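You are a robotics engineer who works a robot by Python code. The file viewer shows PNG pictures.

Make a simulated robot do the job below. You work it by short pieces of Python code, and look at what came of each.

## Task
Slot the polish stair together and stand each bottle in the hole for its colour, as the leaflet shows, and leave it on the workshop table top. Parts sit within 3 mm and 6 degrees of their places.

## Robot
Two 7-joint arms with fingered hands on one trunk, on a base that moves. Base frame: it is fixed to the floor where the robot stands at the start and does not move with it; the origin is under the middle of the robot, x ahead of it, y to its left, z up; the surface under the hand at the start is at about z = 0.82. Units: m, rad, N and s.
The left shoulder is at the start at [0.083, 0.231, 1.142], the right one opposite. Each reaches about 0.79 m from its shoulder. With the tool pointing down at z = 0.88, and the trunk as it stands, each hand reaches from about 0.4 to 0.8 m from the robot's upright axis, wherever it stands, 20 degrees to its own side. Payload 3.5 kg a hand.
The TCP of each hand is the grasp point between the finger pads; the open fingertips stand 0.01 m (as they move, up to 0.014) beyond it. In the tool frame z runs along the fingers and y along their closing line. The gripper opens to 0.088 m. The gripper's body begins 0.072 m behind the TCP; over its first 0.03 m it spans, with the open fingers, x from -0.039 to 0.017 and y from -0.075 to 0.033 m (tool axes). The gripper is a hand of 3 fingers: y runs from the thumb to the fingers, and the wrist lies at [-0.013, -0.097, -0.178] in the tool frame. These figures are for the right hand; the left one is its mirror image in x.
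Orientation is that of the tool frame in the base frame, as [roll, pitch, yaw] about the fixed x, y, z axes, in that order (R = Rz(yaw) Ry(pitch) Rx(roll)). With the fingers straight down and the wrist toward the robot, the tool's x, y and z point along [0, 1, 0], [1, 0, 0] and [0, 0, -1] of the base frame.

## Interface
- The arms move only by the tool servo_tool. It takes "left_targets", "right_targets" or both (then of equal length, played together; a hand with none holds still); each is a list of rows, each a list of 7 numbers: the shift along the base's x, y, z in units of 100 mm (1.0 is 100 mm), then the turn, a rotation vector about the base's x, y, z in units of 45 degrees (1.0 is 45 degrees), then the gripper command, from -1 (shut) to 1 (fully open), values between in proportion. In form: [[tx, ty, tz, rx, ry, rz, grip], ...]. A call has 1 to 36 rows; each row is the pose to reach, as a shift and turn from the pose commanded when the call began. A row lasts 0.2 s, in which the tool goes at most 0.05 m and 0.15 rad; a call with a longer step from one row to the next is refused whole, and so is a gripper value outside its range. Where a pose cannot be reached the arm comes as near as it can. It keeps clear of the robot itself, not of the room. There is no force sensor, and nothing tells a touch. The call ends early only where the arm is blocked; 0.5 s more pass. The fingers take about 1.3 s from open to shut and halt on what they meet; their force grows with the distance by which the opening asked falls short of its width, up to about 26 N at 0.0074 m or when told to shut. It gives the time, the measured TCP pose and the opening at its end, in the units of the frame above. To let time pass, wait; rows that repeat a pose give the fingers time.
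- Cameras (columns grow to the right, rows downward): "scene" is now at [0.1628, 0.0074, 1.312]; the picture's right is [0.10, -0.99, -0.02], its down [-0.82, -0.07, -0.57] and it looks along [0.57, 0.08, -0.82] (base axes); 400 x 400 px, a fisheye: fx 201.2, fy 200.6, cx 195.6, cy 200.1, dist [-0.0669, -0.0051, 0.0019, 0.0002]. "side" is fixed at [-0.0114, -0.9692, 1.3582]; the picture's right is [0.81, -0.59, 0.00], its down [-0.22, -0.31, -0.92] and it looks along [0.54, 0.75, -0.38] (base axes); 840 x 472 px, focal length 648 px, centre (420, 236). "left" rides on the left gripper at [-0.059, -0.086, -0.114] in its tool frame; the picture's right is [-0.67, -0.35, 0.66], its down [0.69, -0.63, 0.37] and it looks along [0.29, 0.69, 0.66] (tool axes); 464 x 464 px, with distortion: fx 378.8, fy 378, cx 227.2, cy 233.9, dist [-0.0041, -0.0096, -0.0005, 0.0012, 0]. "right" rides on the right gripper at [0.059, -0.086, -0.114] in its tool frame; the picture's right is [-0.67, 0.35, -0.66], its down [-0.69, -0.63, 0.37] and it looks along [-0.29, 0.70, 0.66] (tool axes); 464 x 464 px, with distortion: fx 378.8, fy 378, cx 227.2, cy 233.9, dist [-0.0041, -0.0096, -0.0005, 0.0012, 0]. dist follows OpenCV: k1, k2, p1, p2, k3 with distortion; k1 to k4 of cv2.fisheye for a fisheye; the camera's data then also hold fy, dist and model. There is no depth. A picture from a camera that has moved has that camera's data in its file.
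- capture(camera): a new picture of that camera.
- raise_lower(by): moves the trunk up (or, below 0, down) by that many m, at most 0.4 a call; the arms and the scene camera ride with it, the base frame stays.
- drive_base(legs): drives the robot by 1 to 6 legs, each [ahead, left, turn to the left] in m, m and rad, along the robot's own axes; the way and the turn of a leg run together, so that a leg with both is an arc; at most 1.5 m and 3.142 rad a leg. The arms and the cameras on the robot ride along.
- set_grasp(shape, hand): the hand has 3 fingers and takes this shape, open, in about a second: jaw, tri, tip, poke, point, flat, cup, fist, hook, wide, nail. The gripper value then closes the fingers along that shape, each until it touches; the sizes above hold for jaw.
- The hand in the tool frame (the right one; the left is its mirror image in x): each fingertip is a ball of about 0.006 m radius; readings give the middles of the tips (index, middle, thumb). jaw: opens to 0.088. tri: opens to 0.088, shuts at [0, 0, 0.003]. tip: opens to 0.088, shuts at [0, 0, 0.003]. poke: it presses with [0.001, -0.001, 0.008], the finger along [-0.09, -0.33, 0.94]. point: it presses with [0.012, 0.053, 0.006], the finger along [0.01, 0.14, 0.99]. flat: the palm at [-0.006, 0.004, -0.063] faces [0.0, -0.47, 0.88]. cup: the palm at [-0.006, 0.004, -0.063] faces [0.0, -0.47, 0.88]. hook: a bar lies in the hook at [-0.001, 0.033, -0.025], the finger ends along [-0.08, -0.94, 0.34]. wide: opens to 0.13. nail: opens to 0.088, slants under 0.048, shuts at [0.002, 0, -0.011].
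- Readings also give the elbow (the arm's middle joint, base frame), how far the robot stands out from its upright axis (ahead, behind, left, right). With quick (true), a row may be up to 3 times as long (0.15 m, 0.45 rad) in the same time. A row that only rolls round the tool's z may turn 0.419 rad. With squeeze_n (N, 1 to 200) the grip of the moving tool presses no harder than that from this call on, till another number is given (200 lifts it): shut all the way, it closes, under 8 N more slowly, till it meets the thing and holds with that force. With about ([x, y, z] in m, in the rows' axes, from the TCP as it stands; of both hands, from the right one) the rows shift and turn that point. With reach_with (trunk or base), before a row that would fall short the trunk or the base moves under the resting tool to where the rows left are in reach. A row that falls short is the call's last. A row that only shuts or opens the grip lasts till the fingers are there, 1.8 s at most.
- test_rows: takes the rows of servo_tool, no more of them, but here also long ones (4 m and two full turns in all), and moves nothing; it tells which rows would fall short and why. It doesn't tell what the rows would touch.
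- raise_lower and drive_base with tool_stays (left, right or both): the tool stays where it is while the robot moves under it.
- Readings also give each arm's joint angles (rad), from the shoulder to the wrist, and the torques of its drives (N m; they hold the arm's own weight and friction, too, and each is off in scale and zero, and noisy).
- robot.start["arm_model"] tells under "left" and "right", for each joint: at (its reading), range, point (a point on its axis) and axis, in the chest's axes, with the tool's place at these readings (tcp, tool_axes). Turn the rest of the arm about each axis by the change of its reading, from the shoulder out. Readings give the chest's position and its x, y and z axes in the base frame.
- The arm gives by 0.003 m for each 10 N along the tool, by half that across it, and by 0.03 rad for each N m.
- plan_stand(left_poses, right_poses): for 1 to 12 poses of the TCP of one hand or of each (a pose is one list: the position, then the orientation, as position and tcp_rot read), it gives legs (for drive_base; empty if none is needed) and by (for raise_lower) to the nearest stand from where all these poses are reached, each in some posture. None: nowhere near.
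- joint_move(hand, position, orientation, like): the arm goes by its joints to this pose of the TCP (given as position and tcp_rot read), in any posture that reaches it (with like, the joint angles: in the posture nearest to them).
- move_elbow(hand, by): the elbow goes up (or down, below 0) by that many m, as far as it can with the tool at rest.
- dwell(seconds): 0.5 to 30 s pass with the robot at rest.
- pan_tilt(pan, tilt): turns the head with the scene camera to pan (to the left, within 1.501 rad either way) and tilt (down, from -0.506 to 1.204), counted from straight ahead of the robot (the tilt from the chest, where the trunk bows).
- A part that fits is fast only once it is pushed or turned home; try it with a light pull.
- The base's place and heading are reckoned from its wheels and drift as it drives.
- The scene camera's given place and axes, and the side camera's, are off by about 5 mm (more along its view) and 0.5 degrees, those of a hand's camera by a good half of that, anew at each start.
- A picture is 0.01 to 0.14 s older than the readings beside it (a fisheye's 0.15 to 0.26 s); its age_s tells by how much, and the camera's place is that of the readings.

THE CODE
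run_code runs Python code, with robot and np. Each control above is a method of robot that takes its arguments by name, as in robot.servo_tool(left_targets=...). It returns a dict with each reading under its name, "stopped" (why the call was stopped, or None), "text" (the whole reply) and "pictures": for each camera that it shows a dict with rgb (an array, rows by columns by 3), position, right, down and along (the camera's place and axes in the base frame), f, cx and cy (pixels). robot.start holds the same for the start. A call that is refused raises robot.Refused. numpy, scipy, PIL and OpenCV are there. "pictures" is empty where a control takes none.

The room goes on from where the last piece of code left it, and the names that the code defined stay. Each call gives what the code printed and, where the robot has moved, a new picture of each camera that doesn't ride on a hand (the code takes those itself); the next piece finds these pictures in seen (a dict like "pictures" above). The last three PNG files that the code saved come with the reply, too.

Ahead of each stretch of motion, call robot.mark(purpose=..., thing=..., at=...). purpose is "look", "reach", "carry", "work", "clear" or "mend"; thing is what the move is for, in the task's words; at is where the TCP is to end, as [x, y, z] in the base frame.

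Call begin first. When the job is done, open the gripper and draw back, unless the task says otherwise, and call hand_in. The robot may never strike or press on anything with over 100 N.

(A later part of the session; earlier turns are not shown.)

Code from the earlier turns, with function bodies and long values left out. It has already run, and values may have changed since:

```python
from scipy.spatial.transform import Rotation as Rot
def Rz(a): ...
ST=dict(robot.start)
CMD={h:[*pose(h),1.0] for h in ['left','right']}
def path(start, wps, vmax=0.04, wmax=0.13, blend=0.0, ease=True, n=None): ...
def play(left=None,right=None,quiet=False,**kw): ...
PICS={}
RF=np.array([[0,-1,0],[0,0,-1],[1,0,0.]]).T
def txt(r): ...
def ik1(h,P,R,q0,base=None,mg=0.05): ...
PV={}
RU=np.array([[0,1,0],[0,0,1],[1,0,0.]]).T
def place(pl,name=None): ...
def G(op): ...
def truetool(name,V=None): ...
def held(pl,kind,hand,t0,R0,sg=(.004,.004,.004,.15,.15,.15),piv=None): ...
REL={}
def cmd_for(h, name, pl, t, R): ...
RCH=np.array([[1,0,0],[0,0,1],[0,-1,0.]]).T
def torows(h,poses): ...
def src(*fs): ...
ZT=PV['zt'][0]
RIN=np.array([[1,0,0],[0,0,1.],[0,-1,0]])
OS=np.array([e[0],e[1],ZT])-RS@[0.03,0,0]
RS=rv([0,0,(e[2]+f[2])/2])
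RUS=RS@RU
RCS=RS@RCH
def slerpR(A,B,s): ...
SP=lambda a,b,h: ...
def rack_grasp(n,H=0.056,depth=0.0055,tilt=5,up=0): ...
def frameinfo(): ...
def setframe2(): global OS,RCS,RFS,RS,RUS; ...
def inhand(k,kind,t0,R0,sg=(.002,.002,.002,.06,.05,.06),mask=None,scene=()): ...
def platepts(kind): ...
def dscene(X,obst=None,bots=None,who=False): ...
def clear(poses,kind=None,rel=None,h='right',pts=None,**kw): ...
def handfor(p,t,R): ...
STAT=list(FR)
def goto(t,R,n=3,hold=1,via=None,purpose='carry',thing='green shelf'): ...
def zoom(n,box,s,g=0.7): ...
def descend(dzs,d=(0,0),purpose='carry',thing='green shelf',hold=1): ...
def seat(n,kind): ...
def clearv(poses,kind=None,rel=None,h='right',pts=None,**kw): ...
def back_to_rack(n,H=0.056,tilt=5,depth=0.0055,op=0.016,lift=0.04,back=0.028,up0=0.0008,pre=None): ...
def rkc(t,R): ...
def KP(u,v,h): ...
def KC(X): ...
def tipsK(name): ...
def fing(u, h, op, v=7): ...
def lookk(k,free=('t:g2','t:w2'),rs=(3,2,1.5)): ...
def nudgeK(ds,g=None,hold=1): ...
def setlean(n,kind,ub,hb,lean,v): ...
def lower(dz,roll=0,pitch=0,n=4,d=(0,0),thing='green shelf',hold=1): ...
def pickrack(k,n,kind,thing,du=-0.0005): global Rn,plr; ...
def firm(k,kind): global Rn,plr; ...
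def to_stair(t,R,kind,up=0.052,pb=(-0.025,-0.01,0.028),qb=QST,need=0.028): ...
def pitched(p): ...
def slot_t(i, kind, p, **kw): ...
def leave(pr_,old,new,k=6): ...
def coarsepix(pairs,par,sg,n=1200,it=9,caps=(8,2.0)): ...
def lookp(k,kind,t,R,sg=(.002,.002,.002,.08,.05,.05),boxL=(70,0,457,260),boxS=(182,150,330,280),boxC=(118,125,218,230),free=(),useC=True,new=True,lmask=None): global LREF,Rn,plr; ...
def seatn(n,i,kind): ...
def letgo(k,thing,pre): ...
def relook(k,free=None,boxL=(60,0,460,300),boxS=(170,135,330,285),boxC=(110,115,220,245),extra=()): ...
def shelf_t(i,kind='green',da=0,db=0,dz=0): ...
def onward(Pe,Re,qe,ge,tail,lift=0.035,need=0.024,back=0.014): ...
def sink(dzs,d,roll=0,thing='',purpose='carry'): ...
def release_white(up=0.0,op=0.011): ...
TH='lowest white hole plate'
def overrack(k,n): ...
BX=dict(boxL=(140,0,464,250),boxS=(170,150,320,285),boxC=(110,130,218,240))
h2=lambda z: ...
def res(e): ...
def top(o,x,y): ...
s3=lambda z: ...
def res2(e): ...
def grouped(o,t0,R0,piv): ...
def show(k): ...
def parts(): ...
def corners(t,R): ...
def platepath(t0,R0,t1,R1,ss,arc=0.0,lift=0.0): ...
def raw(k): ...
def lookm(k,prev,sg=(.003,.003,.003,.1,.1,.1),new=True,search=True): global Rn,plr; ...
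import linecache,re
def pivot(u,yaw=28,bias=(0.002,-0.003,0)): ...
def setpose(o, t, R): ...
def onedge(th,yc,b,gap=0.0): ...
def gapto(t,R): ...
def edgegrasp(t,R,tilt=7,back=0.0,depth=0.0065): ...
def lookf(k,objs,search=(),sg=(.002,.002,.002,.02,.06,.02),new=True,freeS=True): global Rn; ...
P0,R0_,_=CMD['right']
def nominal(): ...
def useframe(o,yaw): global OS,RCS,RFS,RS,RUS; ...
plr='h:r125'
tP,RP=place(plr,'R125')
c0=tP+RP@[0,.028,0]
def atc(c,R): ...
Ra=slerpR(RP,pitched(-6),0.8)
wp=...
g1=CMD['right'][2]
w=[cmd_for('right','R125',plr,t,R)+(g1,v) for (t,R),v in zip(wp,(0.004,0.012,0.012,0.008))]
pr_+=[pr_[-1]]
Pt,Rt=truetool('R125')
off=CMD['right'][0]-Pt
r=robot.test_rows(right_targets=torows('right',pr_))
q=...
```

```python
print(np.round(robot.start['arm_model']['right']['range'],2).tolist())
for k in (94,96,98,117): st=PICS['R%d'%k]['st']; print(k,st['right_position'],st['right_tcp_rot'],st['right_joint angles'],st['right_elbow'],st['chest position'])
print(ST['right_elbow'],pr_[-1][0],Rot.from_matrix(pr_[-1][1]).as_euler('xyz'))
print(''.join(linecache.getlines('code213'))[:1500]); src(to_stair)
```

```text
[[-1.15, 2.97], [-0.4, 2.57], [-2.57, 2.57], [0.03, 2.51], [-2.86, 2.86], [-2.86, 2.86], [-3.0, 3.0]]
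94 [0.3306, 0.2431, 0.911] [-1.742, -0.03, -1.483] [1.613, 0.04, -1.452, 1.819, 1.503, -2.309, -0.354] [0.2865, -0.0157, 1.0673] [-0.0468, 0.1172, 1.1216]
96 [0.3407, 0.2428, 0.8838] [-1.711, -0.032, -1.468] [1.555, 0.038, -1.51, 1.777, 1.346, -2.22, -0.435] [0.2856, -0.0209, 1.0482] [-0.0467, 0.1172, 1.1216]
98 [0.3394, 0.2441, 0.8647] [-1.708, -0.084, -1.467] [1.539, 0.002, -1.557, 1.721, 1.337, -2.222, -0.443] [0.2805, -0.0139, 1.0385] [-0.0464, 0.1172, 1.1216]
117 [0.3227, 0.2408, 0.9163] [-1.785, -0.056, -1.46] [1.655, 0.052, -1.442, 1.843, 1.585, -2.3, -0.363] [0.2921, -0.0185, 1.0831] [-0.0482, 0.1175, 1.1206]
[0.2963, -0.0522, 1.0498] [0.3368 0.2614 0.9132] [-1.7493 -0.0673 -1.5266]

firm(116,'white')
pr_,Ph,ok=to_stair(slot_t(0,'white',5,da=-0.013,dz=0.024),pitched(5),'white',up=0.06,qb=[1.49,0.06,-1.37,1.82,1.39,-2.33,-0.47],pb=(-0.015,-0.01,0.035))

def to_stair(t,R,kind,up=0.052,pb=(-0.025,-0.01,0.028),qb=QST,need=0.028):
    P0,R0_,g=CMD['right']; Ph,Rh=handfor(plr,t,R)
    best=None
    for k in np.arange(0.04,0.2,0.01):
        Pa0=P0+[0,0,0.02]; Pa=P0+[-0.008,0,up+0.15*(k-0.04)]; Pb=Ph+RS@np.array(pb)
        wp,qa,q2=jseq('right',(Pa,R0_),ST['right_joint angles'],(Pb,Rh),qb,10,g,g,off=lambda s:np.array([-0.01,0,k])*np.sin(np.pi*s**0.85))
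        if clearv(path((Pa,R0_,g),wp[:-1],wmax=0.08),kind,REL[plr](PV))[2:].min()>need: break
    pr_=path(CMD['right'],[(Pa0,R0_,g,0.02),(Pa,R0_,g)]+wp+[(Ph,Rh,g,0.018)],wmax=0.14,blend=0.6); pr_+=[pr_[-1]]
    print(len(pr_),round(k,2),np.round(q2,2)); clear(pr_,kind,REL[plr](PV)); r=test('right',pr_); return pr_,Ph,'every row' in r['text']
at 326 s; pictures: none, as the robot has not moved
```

```python
wp=[atc(c0+RS@[-0.002,0,0.009],Ra),atc(c0+RS@[-0.032,0.010,0.010],pitched(-4)),atc(SP(0.010,-0.008,0.109),pitched(1)),(slot_t(0,'white',5,da=-0.014,dz=0.024),pitched(5))]
w=[cmd_for('right','R125',plr,t,R)+(g1,v) for (t,R),v in zip(wp,(0.004,0.012,0.012,0.008))]
pr_=path(CMD['right'],w,blend=0.8,wmax=0.06); pr_+=[pr_[-1]]
robot.mark(purpose='carry',thing=TH,at=[float(x) for x in pr_[-1][0]]); play(right=pr_); print(ST['right_fingertips'],ST['right_elbow'])
LREF='L123'
lookp(126,'white',slot_t(0,'white',5),pitched(5),useC=False,free=['stair'],**BX); frameinfo()
```

```text
right pos [0.3356 0.2615 0.9136] err mm [-0.2  0.1  0.4] rot err deg [-0.14 -0.37  0.17] open 0.001 q [1.733, -0.03, -1.489, 1.686, 1.58, -2.232, -0.36]
t 328.9
[[0.0035, 0.0048, 0.0031], [-0.0102, 0.0044, 0.0024], [0.0, -0.0072, 0.0022]] [0.2825, 0.011, 1.0942]
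coarse 0.12
R126 n 409 med px 0.21 in1 1.00 pic mm [0. 0. 0.] deg [0. 0. 0.]
h:r126 mm [-0.31 -0.06 -0.05] deg [-1.05 -0.43  0.24]
L126 n 867 med px 0.29 in1 0.93 pic mm [ 0.42 -1.54 -0.8 ] deg [ 0.03 -0.03 -0.06]
search 0.27 [-1.7  1.2 -0.7]
R126 n 997 med px 0.21 in1 0.98 pic mm [-1.39  1.02 -0.63] deg [ 0.09 -0.01 -0.07]
L126 n 1015 med px 0.26 in1 0.96 pic mm [ 1.04 -1.09 -0.68] deg [-0.01  0.05 -0.06]
S126 n 403 med px 0.18 in1 0.95 pic mm [0. 0. 0.] deg [0. 0. 0.]
tips in part frame [[7.6, 46.6, 5.4], [-6.1, 47.3, 6.0], [3.2, 46.6, -6.3]]
in hand deg [4.46 0.21 4.25] open 0.001
left slot off (a,b,h) [-14.8   -0.09  24.38]
right slot off (a,b,h) [-13.46  -0.08  24.07]
rot deg [0.1  0.36 0.45]
s:cL posts (a,b) err mm [[-0.1, -0.0, -0.3], [-0.1, 0.0, -0.3], [-0.1, 0.1, -0.3], [-0.1, 0.1, -0.3]]
s:cR posts (a,b) err mm [[-0.1, -0.0, -0.1], [-0.1, 0.0, -0.1], [-0.1, 0.1, -0.1], [-0.1, 0.1, -0.1]]
at 329 s; pictures: scene, side, a.png
```

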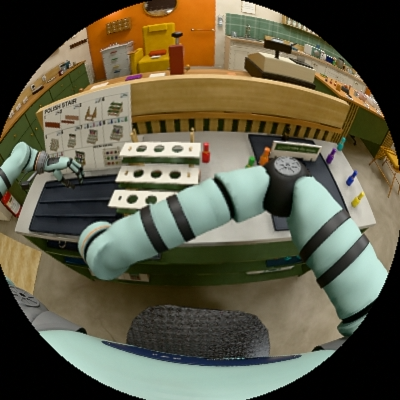

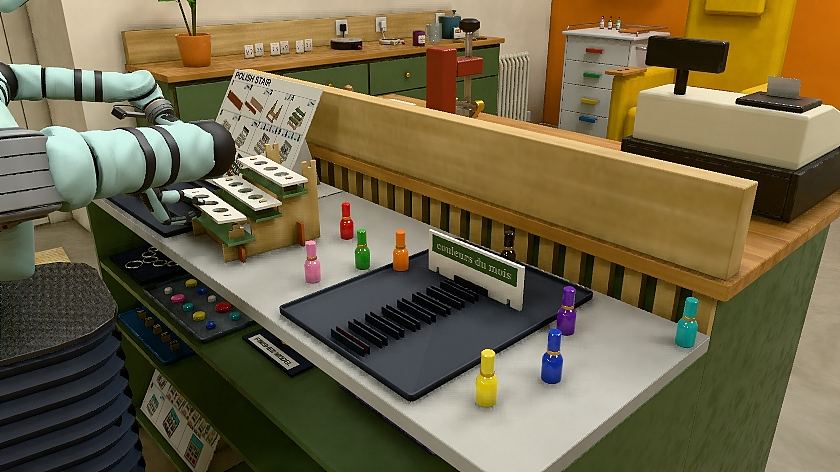

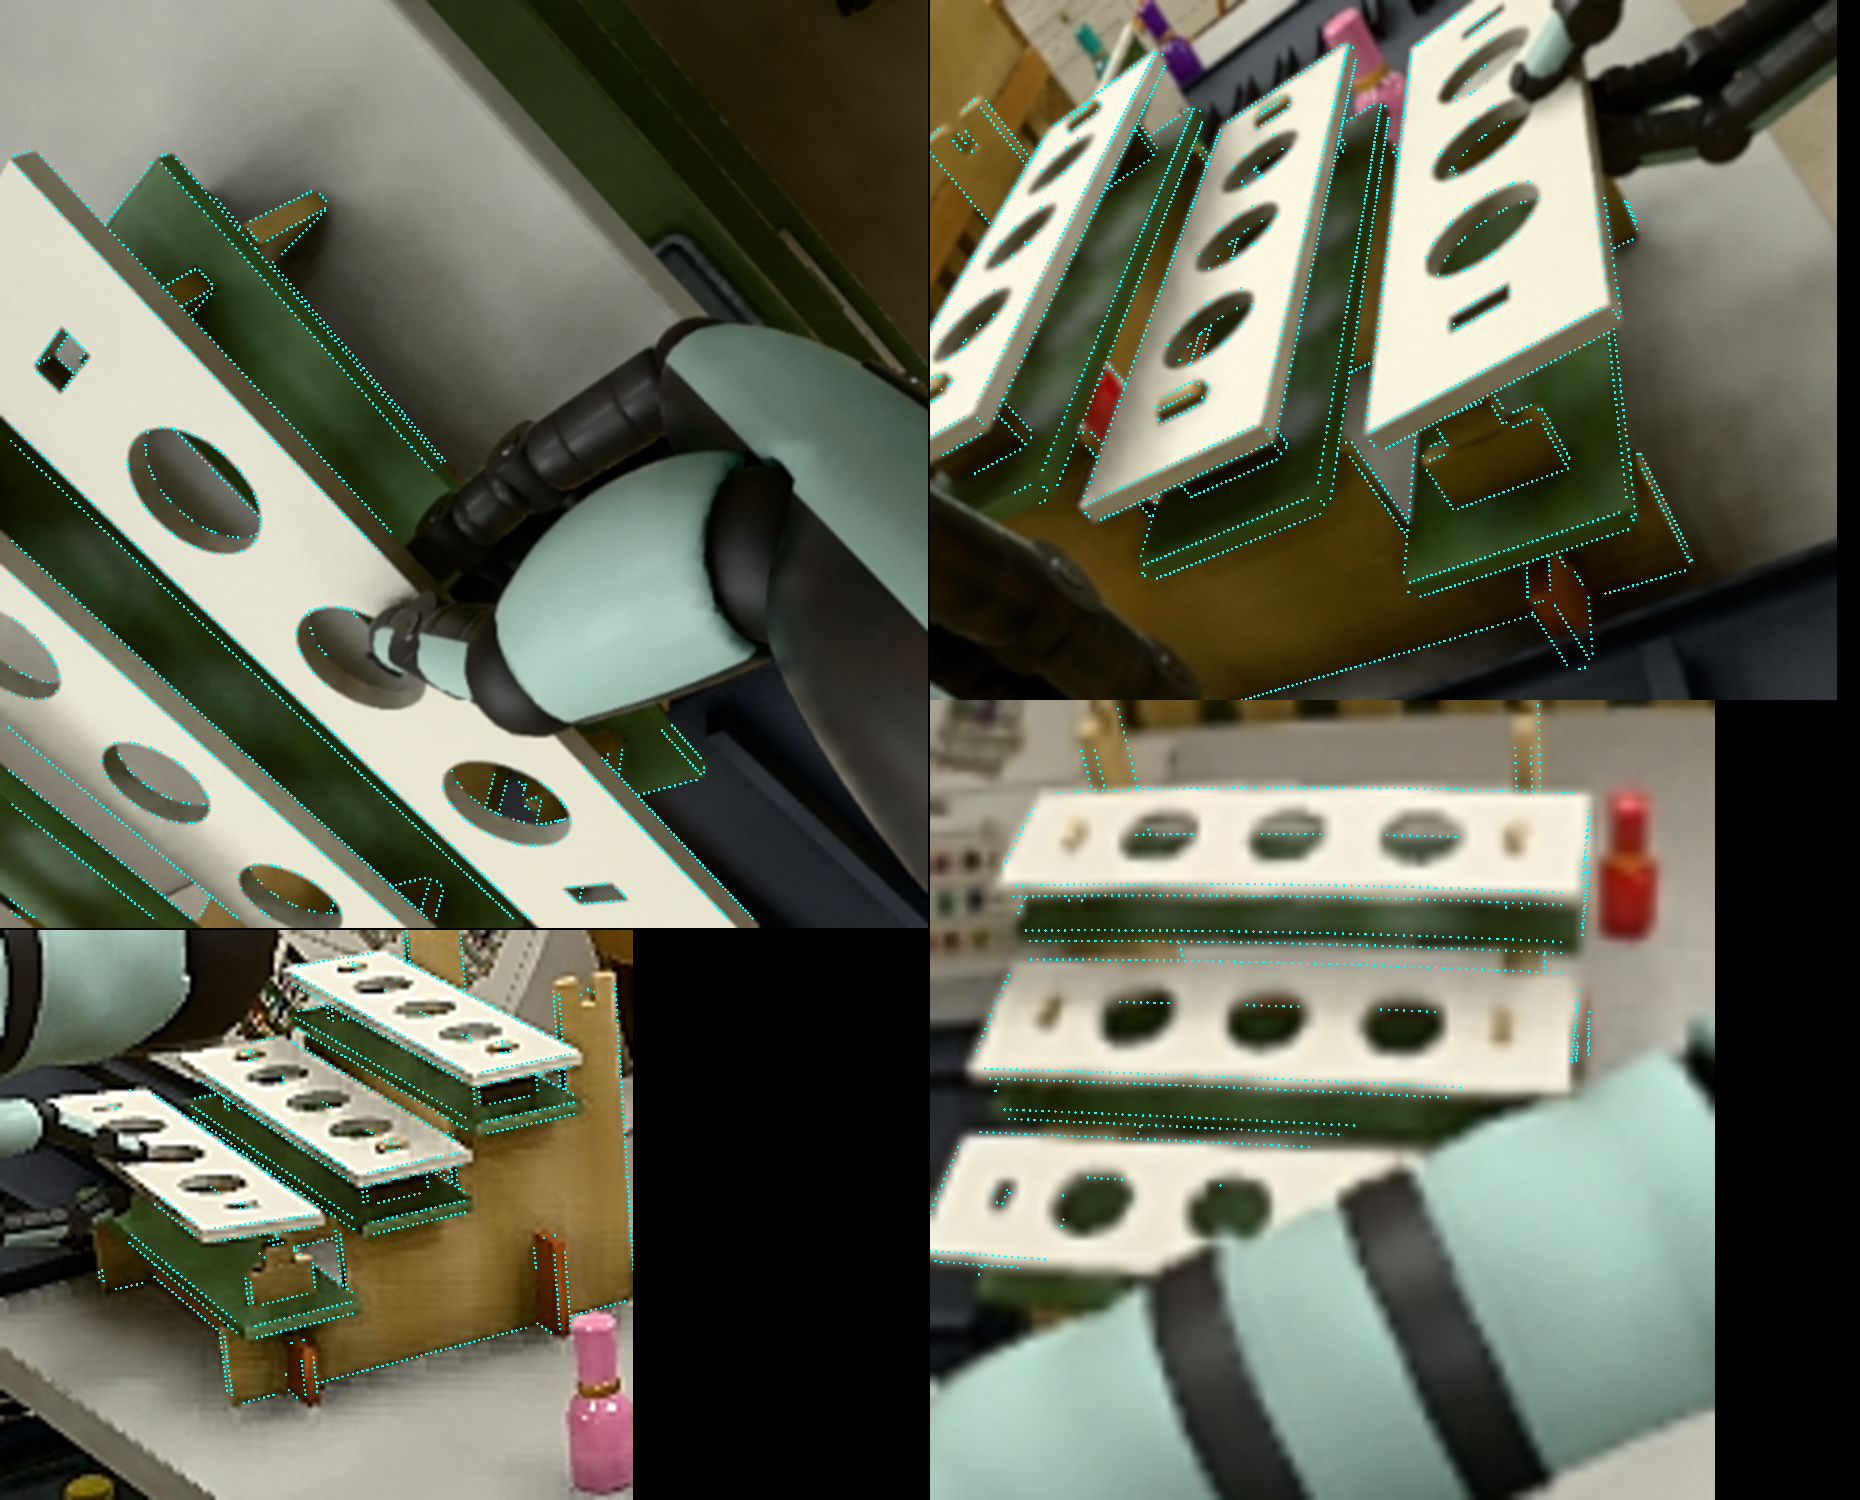

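```python
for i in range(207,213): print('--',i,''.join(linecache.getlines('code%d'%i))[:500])
goto(slot_t(0,'white',6,da=-0.0015,dz=0.0145),pitched(6),n=4,thing=TH)
lookp(127,'white',slot_t(0,'white',6),pitched(6),useC=False,**BX); print(ST['right_elbow'])
```

```text
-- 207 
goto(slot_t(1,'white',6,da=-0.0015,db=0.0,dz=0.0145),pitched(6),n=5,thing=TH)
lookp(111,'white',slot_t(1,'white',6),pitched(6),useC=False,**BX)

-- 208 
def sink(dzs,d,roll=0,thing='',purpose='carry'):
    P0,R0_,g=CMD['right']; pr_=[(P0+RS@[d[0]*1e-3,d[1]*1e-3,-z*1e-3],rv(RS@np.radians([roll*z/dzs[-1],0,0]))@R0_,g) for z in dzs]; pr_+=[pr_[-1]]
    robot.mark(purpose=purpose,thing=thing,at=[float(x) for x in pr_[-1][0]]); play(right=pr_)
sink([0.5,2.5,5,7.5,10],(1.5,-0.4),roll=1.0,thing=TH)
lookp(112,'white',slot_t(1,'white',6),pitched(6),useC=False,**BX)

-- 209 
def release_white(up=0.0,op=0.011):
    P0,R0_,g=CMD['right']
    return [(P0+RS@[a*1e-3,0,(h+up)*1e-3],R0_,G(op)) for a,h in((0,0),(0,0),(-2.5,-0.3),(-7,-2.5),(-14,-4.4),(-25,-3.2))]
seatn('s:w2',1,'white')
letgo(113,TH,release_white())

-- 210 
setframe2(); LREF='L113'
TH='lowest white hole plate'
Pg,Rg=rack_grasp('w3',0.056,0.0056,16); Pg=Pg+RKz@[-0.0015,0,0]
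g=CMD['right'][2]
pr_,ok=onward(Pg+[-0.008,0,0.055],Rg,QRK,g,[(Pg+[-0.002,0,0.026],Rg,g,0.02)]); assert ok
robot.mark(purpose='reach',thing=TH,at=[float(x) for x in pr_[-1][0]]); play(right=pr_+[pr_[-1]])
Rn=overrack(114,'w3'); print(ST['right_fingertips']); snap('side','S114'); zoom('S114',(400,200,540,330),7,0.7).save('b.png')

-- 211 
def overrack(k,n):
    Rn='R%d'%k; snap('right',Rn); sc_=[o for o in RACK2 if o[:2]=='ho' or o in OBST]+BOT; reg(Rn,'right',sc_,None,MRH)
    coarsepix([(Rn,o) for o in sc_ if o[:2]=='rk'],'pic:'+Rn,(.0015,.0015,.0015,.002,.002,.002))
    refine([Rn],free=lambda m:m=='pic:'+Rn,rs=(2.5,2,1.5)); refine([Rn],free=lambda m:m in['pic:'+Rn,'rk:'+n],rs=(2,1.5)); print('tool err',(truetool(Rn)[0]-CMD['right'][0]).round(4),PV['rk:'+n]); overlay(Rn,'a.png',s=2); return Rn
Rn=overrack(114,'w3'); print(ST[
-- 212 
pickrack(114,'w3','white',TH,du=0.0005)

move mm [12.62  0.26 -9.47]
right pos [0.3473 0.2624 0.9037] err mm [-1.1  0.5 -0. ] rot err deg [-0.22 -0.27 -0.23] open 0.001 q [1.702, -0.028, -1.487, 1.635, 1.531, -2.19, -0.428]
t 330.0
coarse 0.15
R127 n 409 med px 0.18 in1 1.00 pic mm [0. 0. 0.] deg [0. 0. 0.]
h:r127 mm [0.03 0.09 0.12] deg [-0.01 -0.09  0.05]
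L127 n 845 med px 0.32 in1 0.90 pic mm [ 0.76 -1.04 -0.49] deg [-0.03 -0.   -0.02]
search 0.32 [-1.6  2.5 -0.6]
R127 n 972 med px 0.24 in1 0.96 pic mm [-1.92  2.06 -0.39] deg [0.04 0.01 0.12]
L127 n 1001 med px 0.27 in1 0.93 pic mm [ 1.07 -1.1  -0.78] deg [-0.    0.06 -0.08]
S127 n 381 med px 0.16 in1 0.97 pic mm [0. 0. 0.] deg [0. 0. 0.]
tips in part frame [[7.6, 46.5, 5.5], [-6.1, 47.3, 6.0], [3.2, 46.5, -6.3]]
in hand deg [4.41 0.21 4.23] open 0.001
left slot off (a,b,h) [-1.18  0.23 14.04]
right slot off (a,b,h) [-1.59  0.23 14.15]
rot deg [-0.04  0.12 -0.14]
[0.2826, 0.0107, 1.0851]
at 330 s; pictures: scene, side, a.png
```

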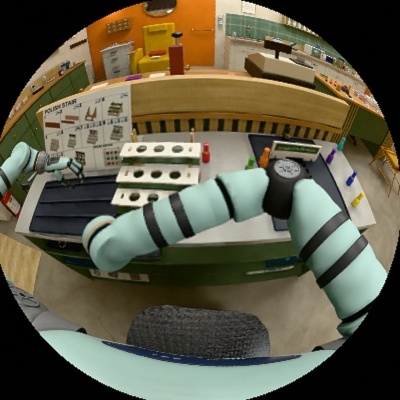

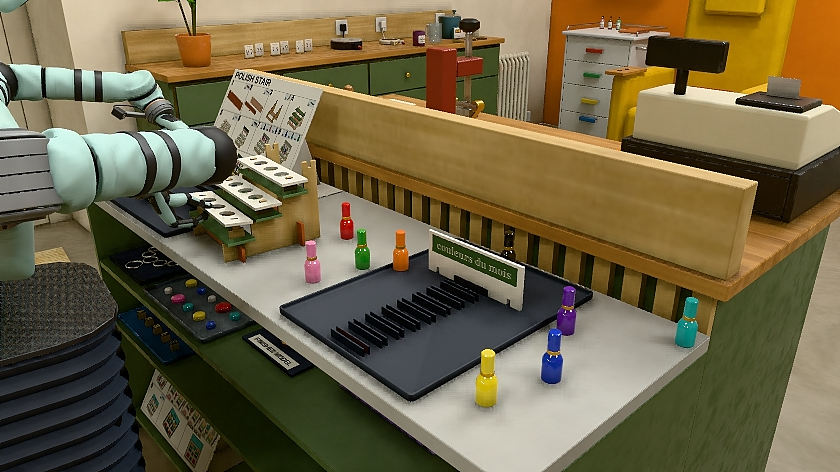

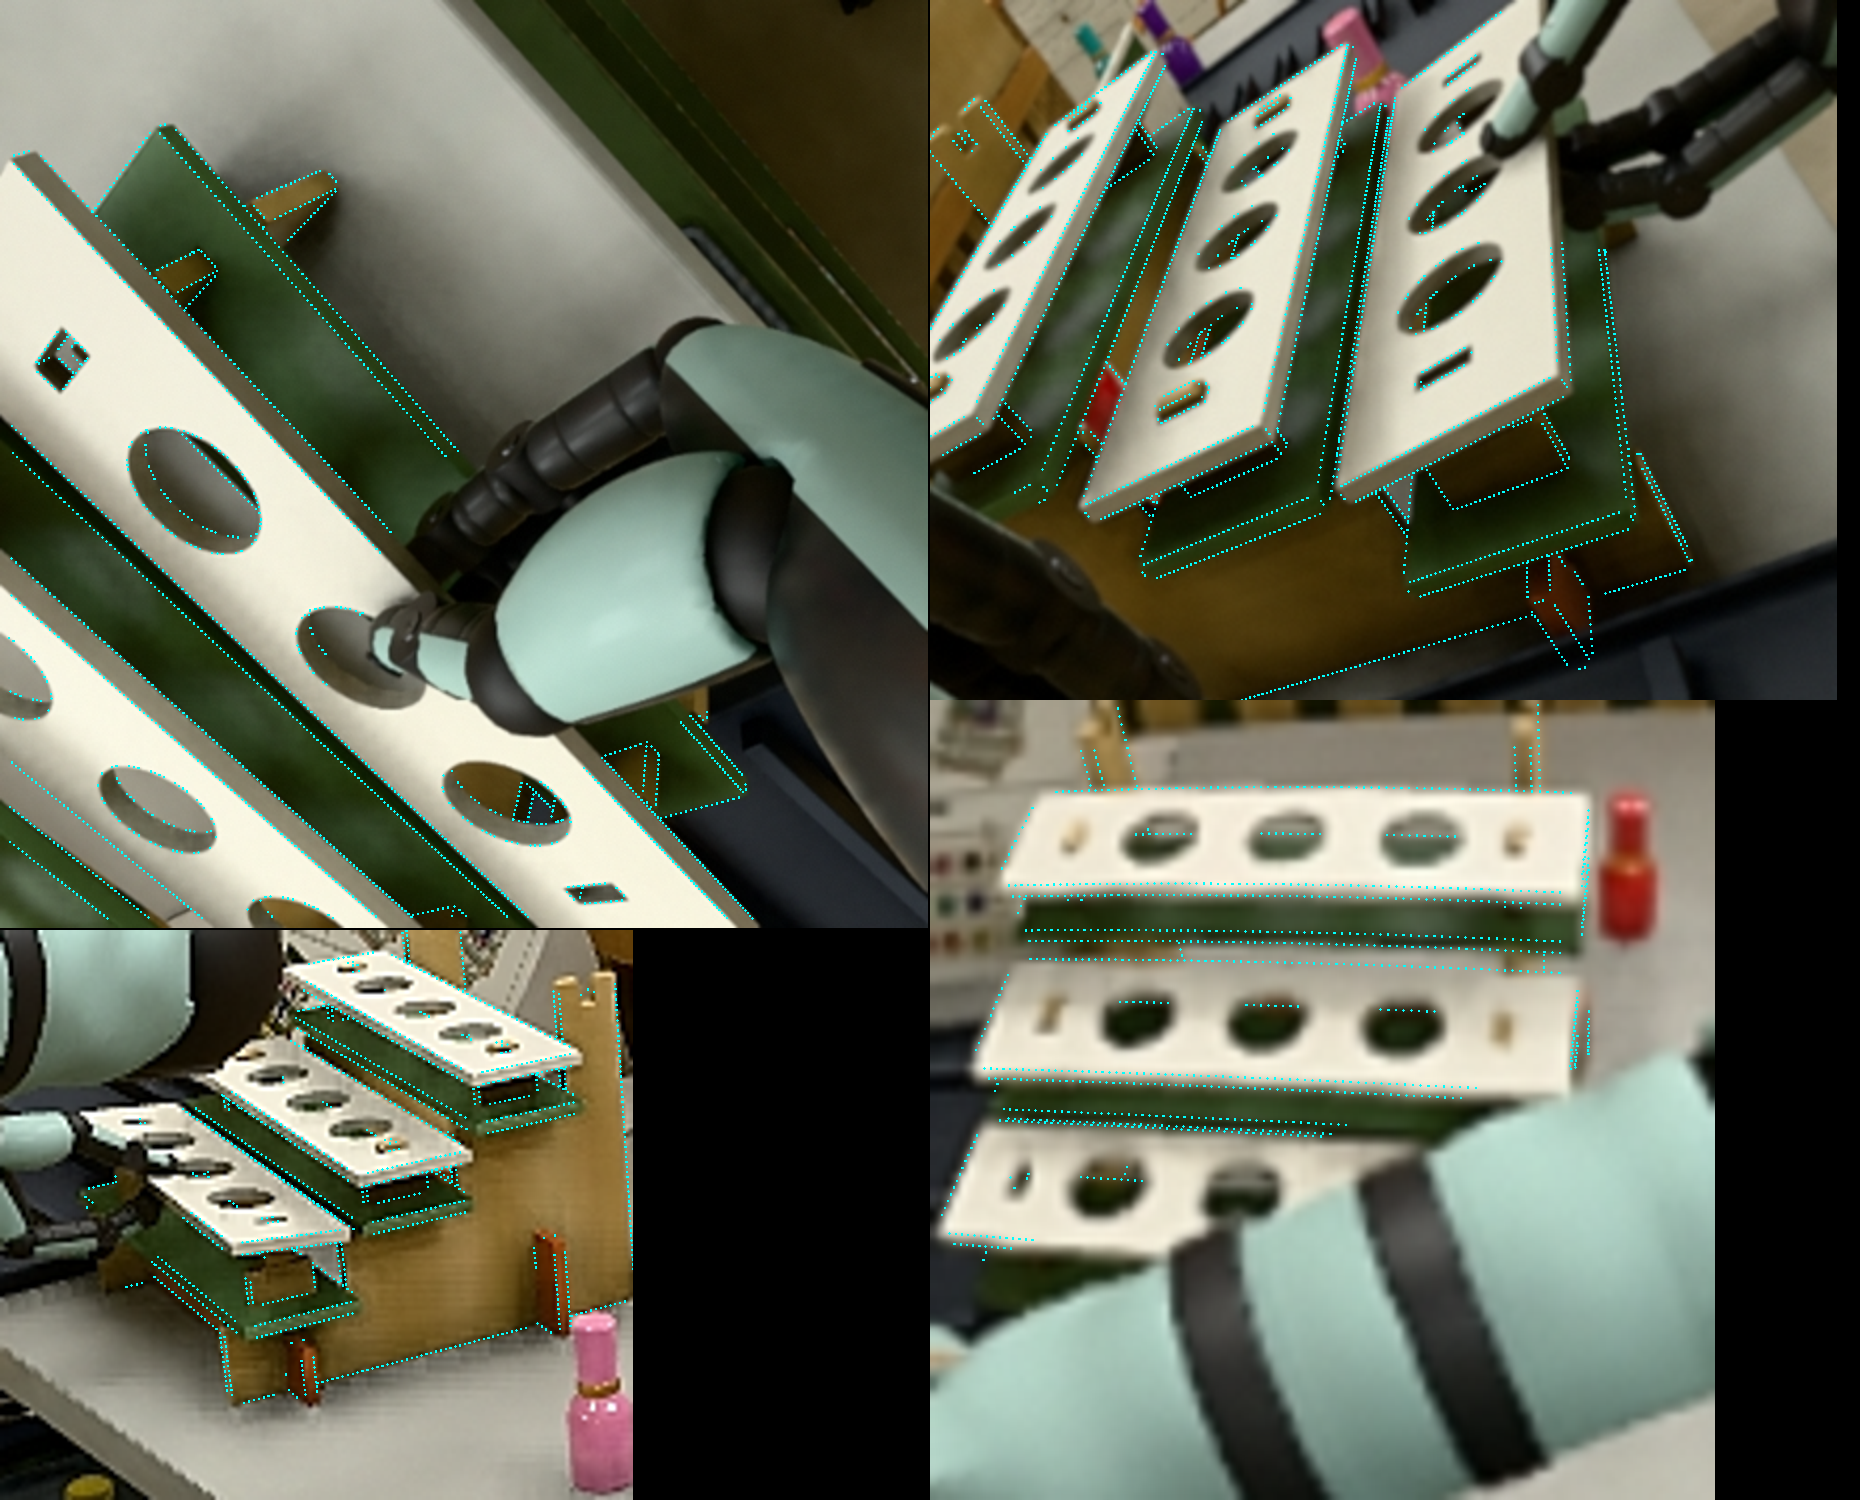

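```python
sink([0.5,2.5,5,7.5,9.8],(1.3,-0.2),roll=0,thing=TH)
lookp(128,'white',slot_t(0,'white',6),pitched(6),useC=False,**BX); print(ST['right_fingertips'])
```

```text
right pos [0.349  0.263  0.8941] err mm [-0.7  1.2  0.2] rot err deg [-0.35  0.24  0.08] open 0.0011 q [1.738, -0.03, -1.536, 1.618, 1.52, -2.101, -0.445]
t 331.5
coarse 0.14
R128 n 406 med px 0.16 in1 1.00 pic mm [0. 0. 0.] deg [0. 0. 0.]
h:r128 mm [0.09 0.13 0.2 ] deg [-0.1  -0.23  0.15]
L128 n 823 med px 0.30 in1 0.91 pic mm [ 1.04 -1.21 -0.44] deg [-0.02  0.06 -0.1 ]
search 0.32 [-2.8  2.  -0.6]
R128 n 1054 med px 0.28 in1 0.96 pic mm [-2.76  1.32 -0.36] deg [-0.   -0.03 -0.11]
L128 n 962 med px 0.25 in1 0.95 pic mm [ 1.05 -1.29 -0.45] deg [-0.01  0.06 -0.1 ]
S128 n 389 med px 0.17 in1 0.97 pic mm [0. 0. 0.] deg [0. 0. 0.]
tips in part frame [[7.6, 46.6, 5.5], [-4.2, 47.0, 7.7], [3.2, 46.6, -6.3]]
in hand deg [4.23 0.13 4.3 ] open 0.0011
left slot off (a,b,h) [0.4  0.29 5.07]
right slot off (a,b,h) [0.53 0.29 5.05]
rot deg [0.01 0.78 0.05]
[[0.0035, 0.0048, 0.0031], [-0.0084, 0.0062, 0.0028], [0.0, -0.0072, 0.0022]]
at 332 s; pictures: scene, side, a.png
```

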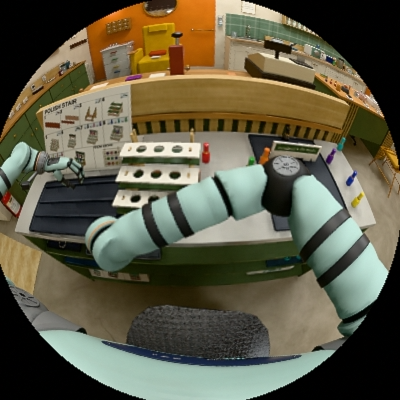

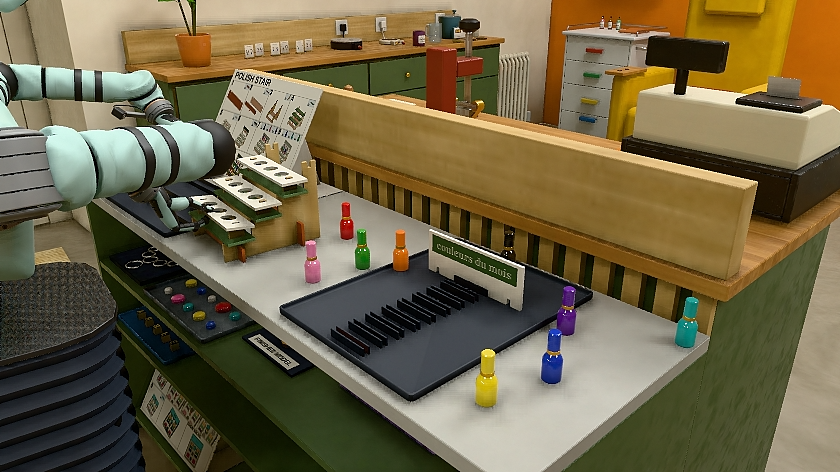

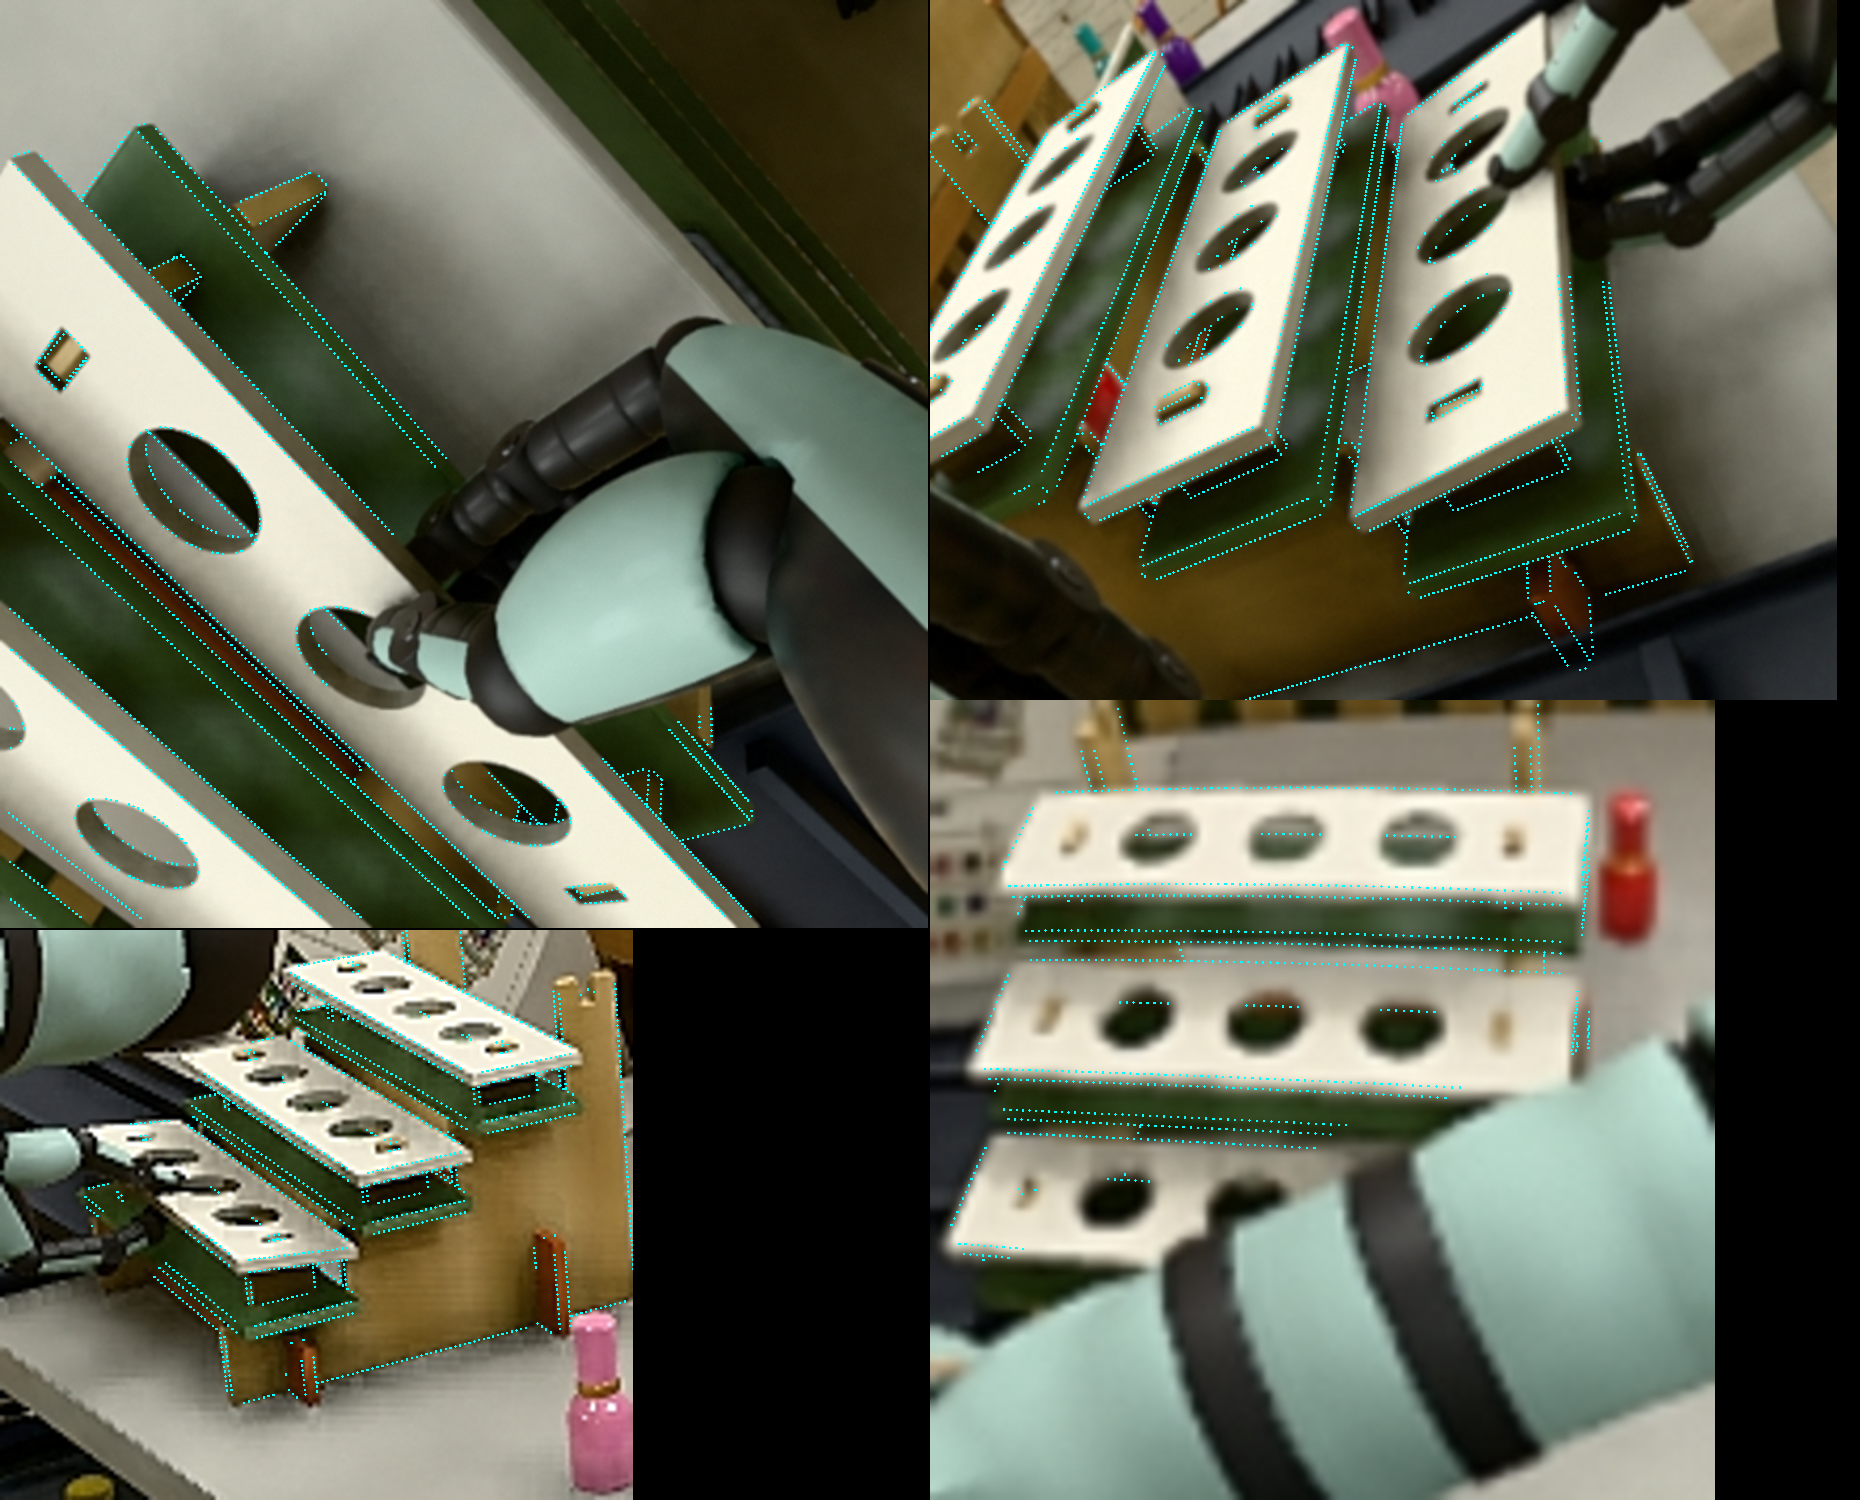

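```python
seatn('s:w1',0,'white')
letgo(129,TH,release_white(up=-0.5))
```

```text
right pos [0.3242 0.2621 0.89  ] err mm [-0.5  0.9 -0.2] rot err deg [-0.29  0.02  0.15] open 0.012 q [1.758, -0.061, -1.566, 1.667, 1.573, -2.145, -0.333]
t 333.7
search 0.27500331981012444
R129 n 494 med px 0.31 in1 0.96 pic mm [-2.03  1.22  0.13] deg [-0.02 -0.05 -0.05]
0.1234590267784209
L129 n 1075 med px 0.32 in1 0.89 pic mm [ 1.08 -0.92 -0.57] deg [-0.01  0.11 -0.17]
L129 n 1039 med px 0.19 in1 0.94 pic mm [ 0.9  -1.15 -1.27] deg [ 0.06  0.04 -0.07]
S129 n 400 med px 0.13 in1 0.96 pic mm [0. 0. 0.] deg [0. 0. 0.]
C129 n 262 med px 0.46 in1 0.79 pic mm [-0.15 -0.39 -0.31] deg [-0.05  0.02 -0.01]
R129 n 848 med px 0.14 in1 0.98 pic mm [-1.18  1.47 -0.19] deg [-0.07  0.06 -0.11]
s:cL posts (a,b) err mm [[-0.1, 0.3, -0.8], [-0.2, 0.4, -0.6], [-0.3, 0.5, -0.4], [-0.4, 0.6, -0.2]]
s:cR posts (a,b) err mm [[0.0, 0.0, -1.0], [-0.0, 0.2, -0.9], [-0.0, 0.4, -0.9], [-0.1, 0.5, -0.8]]
s:g3 [[150.8, 85.7, 114.4], [149.5, -84.3, 114.8]] [-0.13  0.57 -0.42]
s:g2 [[89.2, 85.3, 79.1], [89.7, -84.7, 78.9]] [ 0.07 -0.21  0.17]
s:g1 [[29.4, 85.2, 42.8], [29.5, -84.8, 42.5]] [0.11 0.28 0.05]
s:w3 [[150.4, 85.2, 138.8], [150.6, -84.8, 138.7]] [ 0.02 -0.23  0.08]
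s:w2 [[90.3, 85.5, 102.7], [90.4, -84.5, 102.7]] [-0.    0.06  0.05]
s:w1 [[29.5, 85.3, 66.7], [29.5, -84.7, 66.6]] [0.04 0.17 0.01]
at 334 s; pictures: scene, side, b.png, a.png
```

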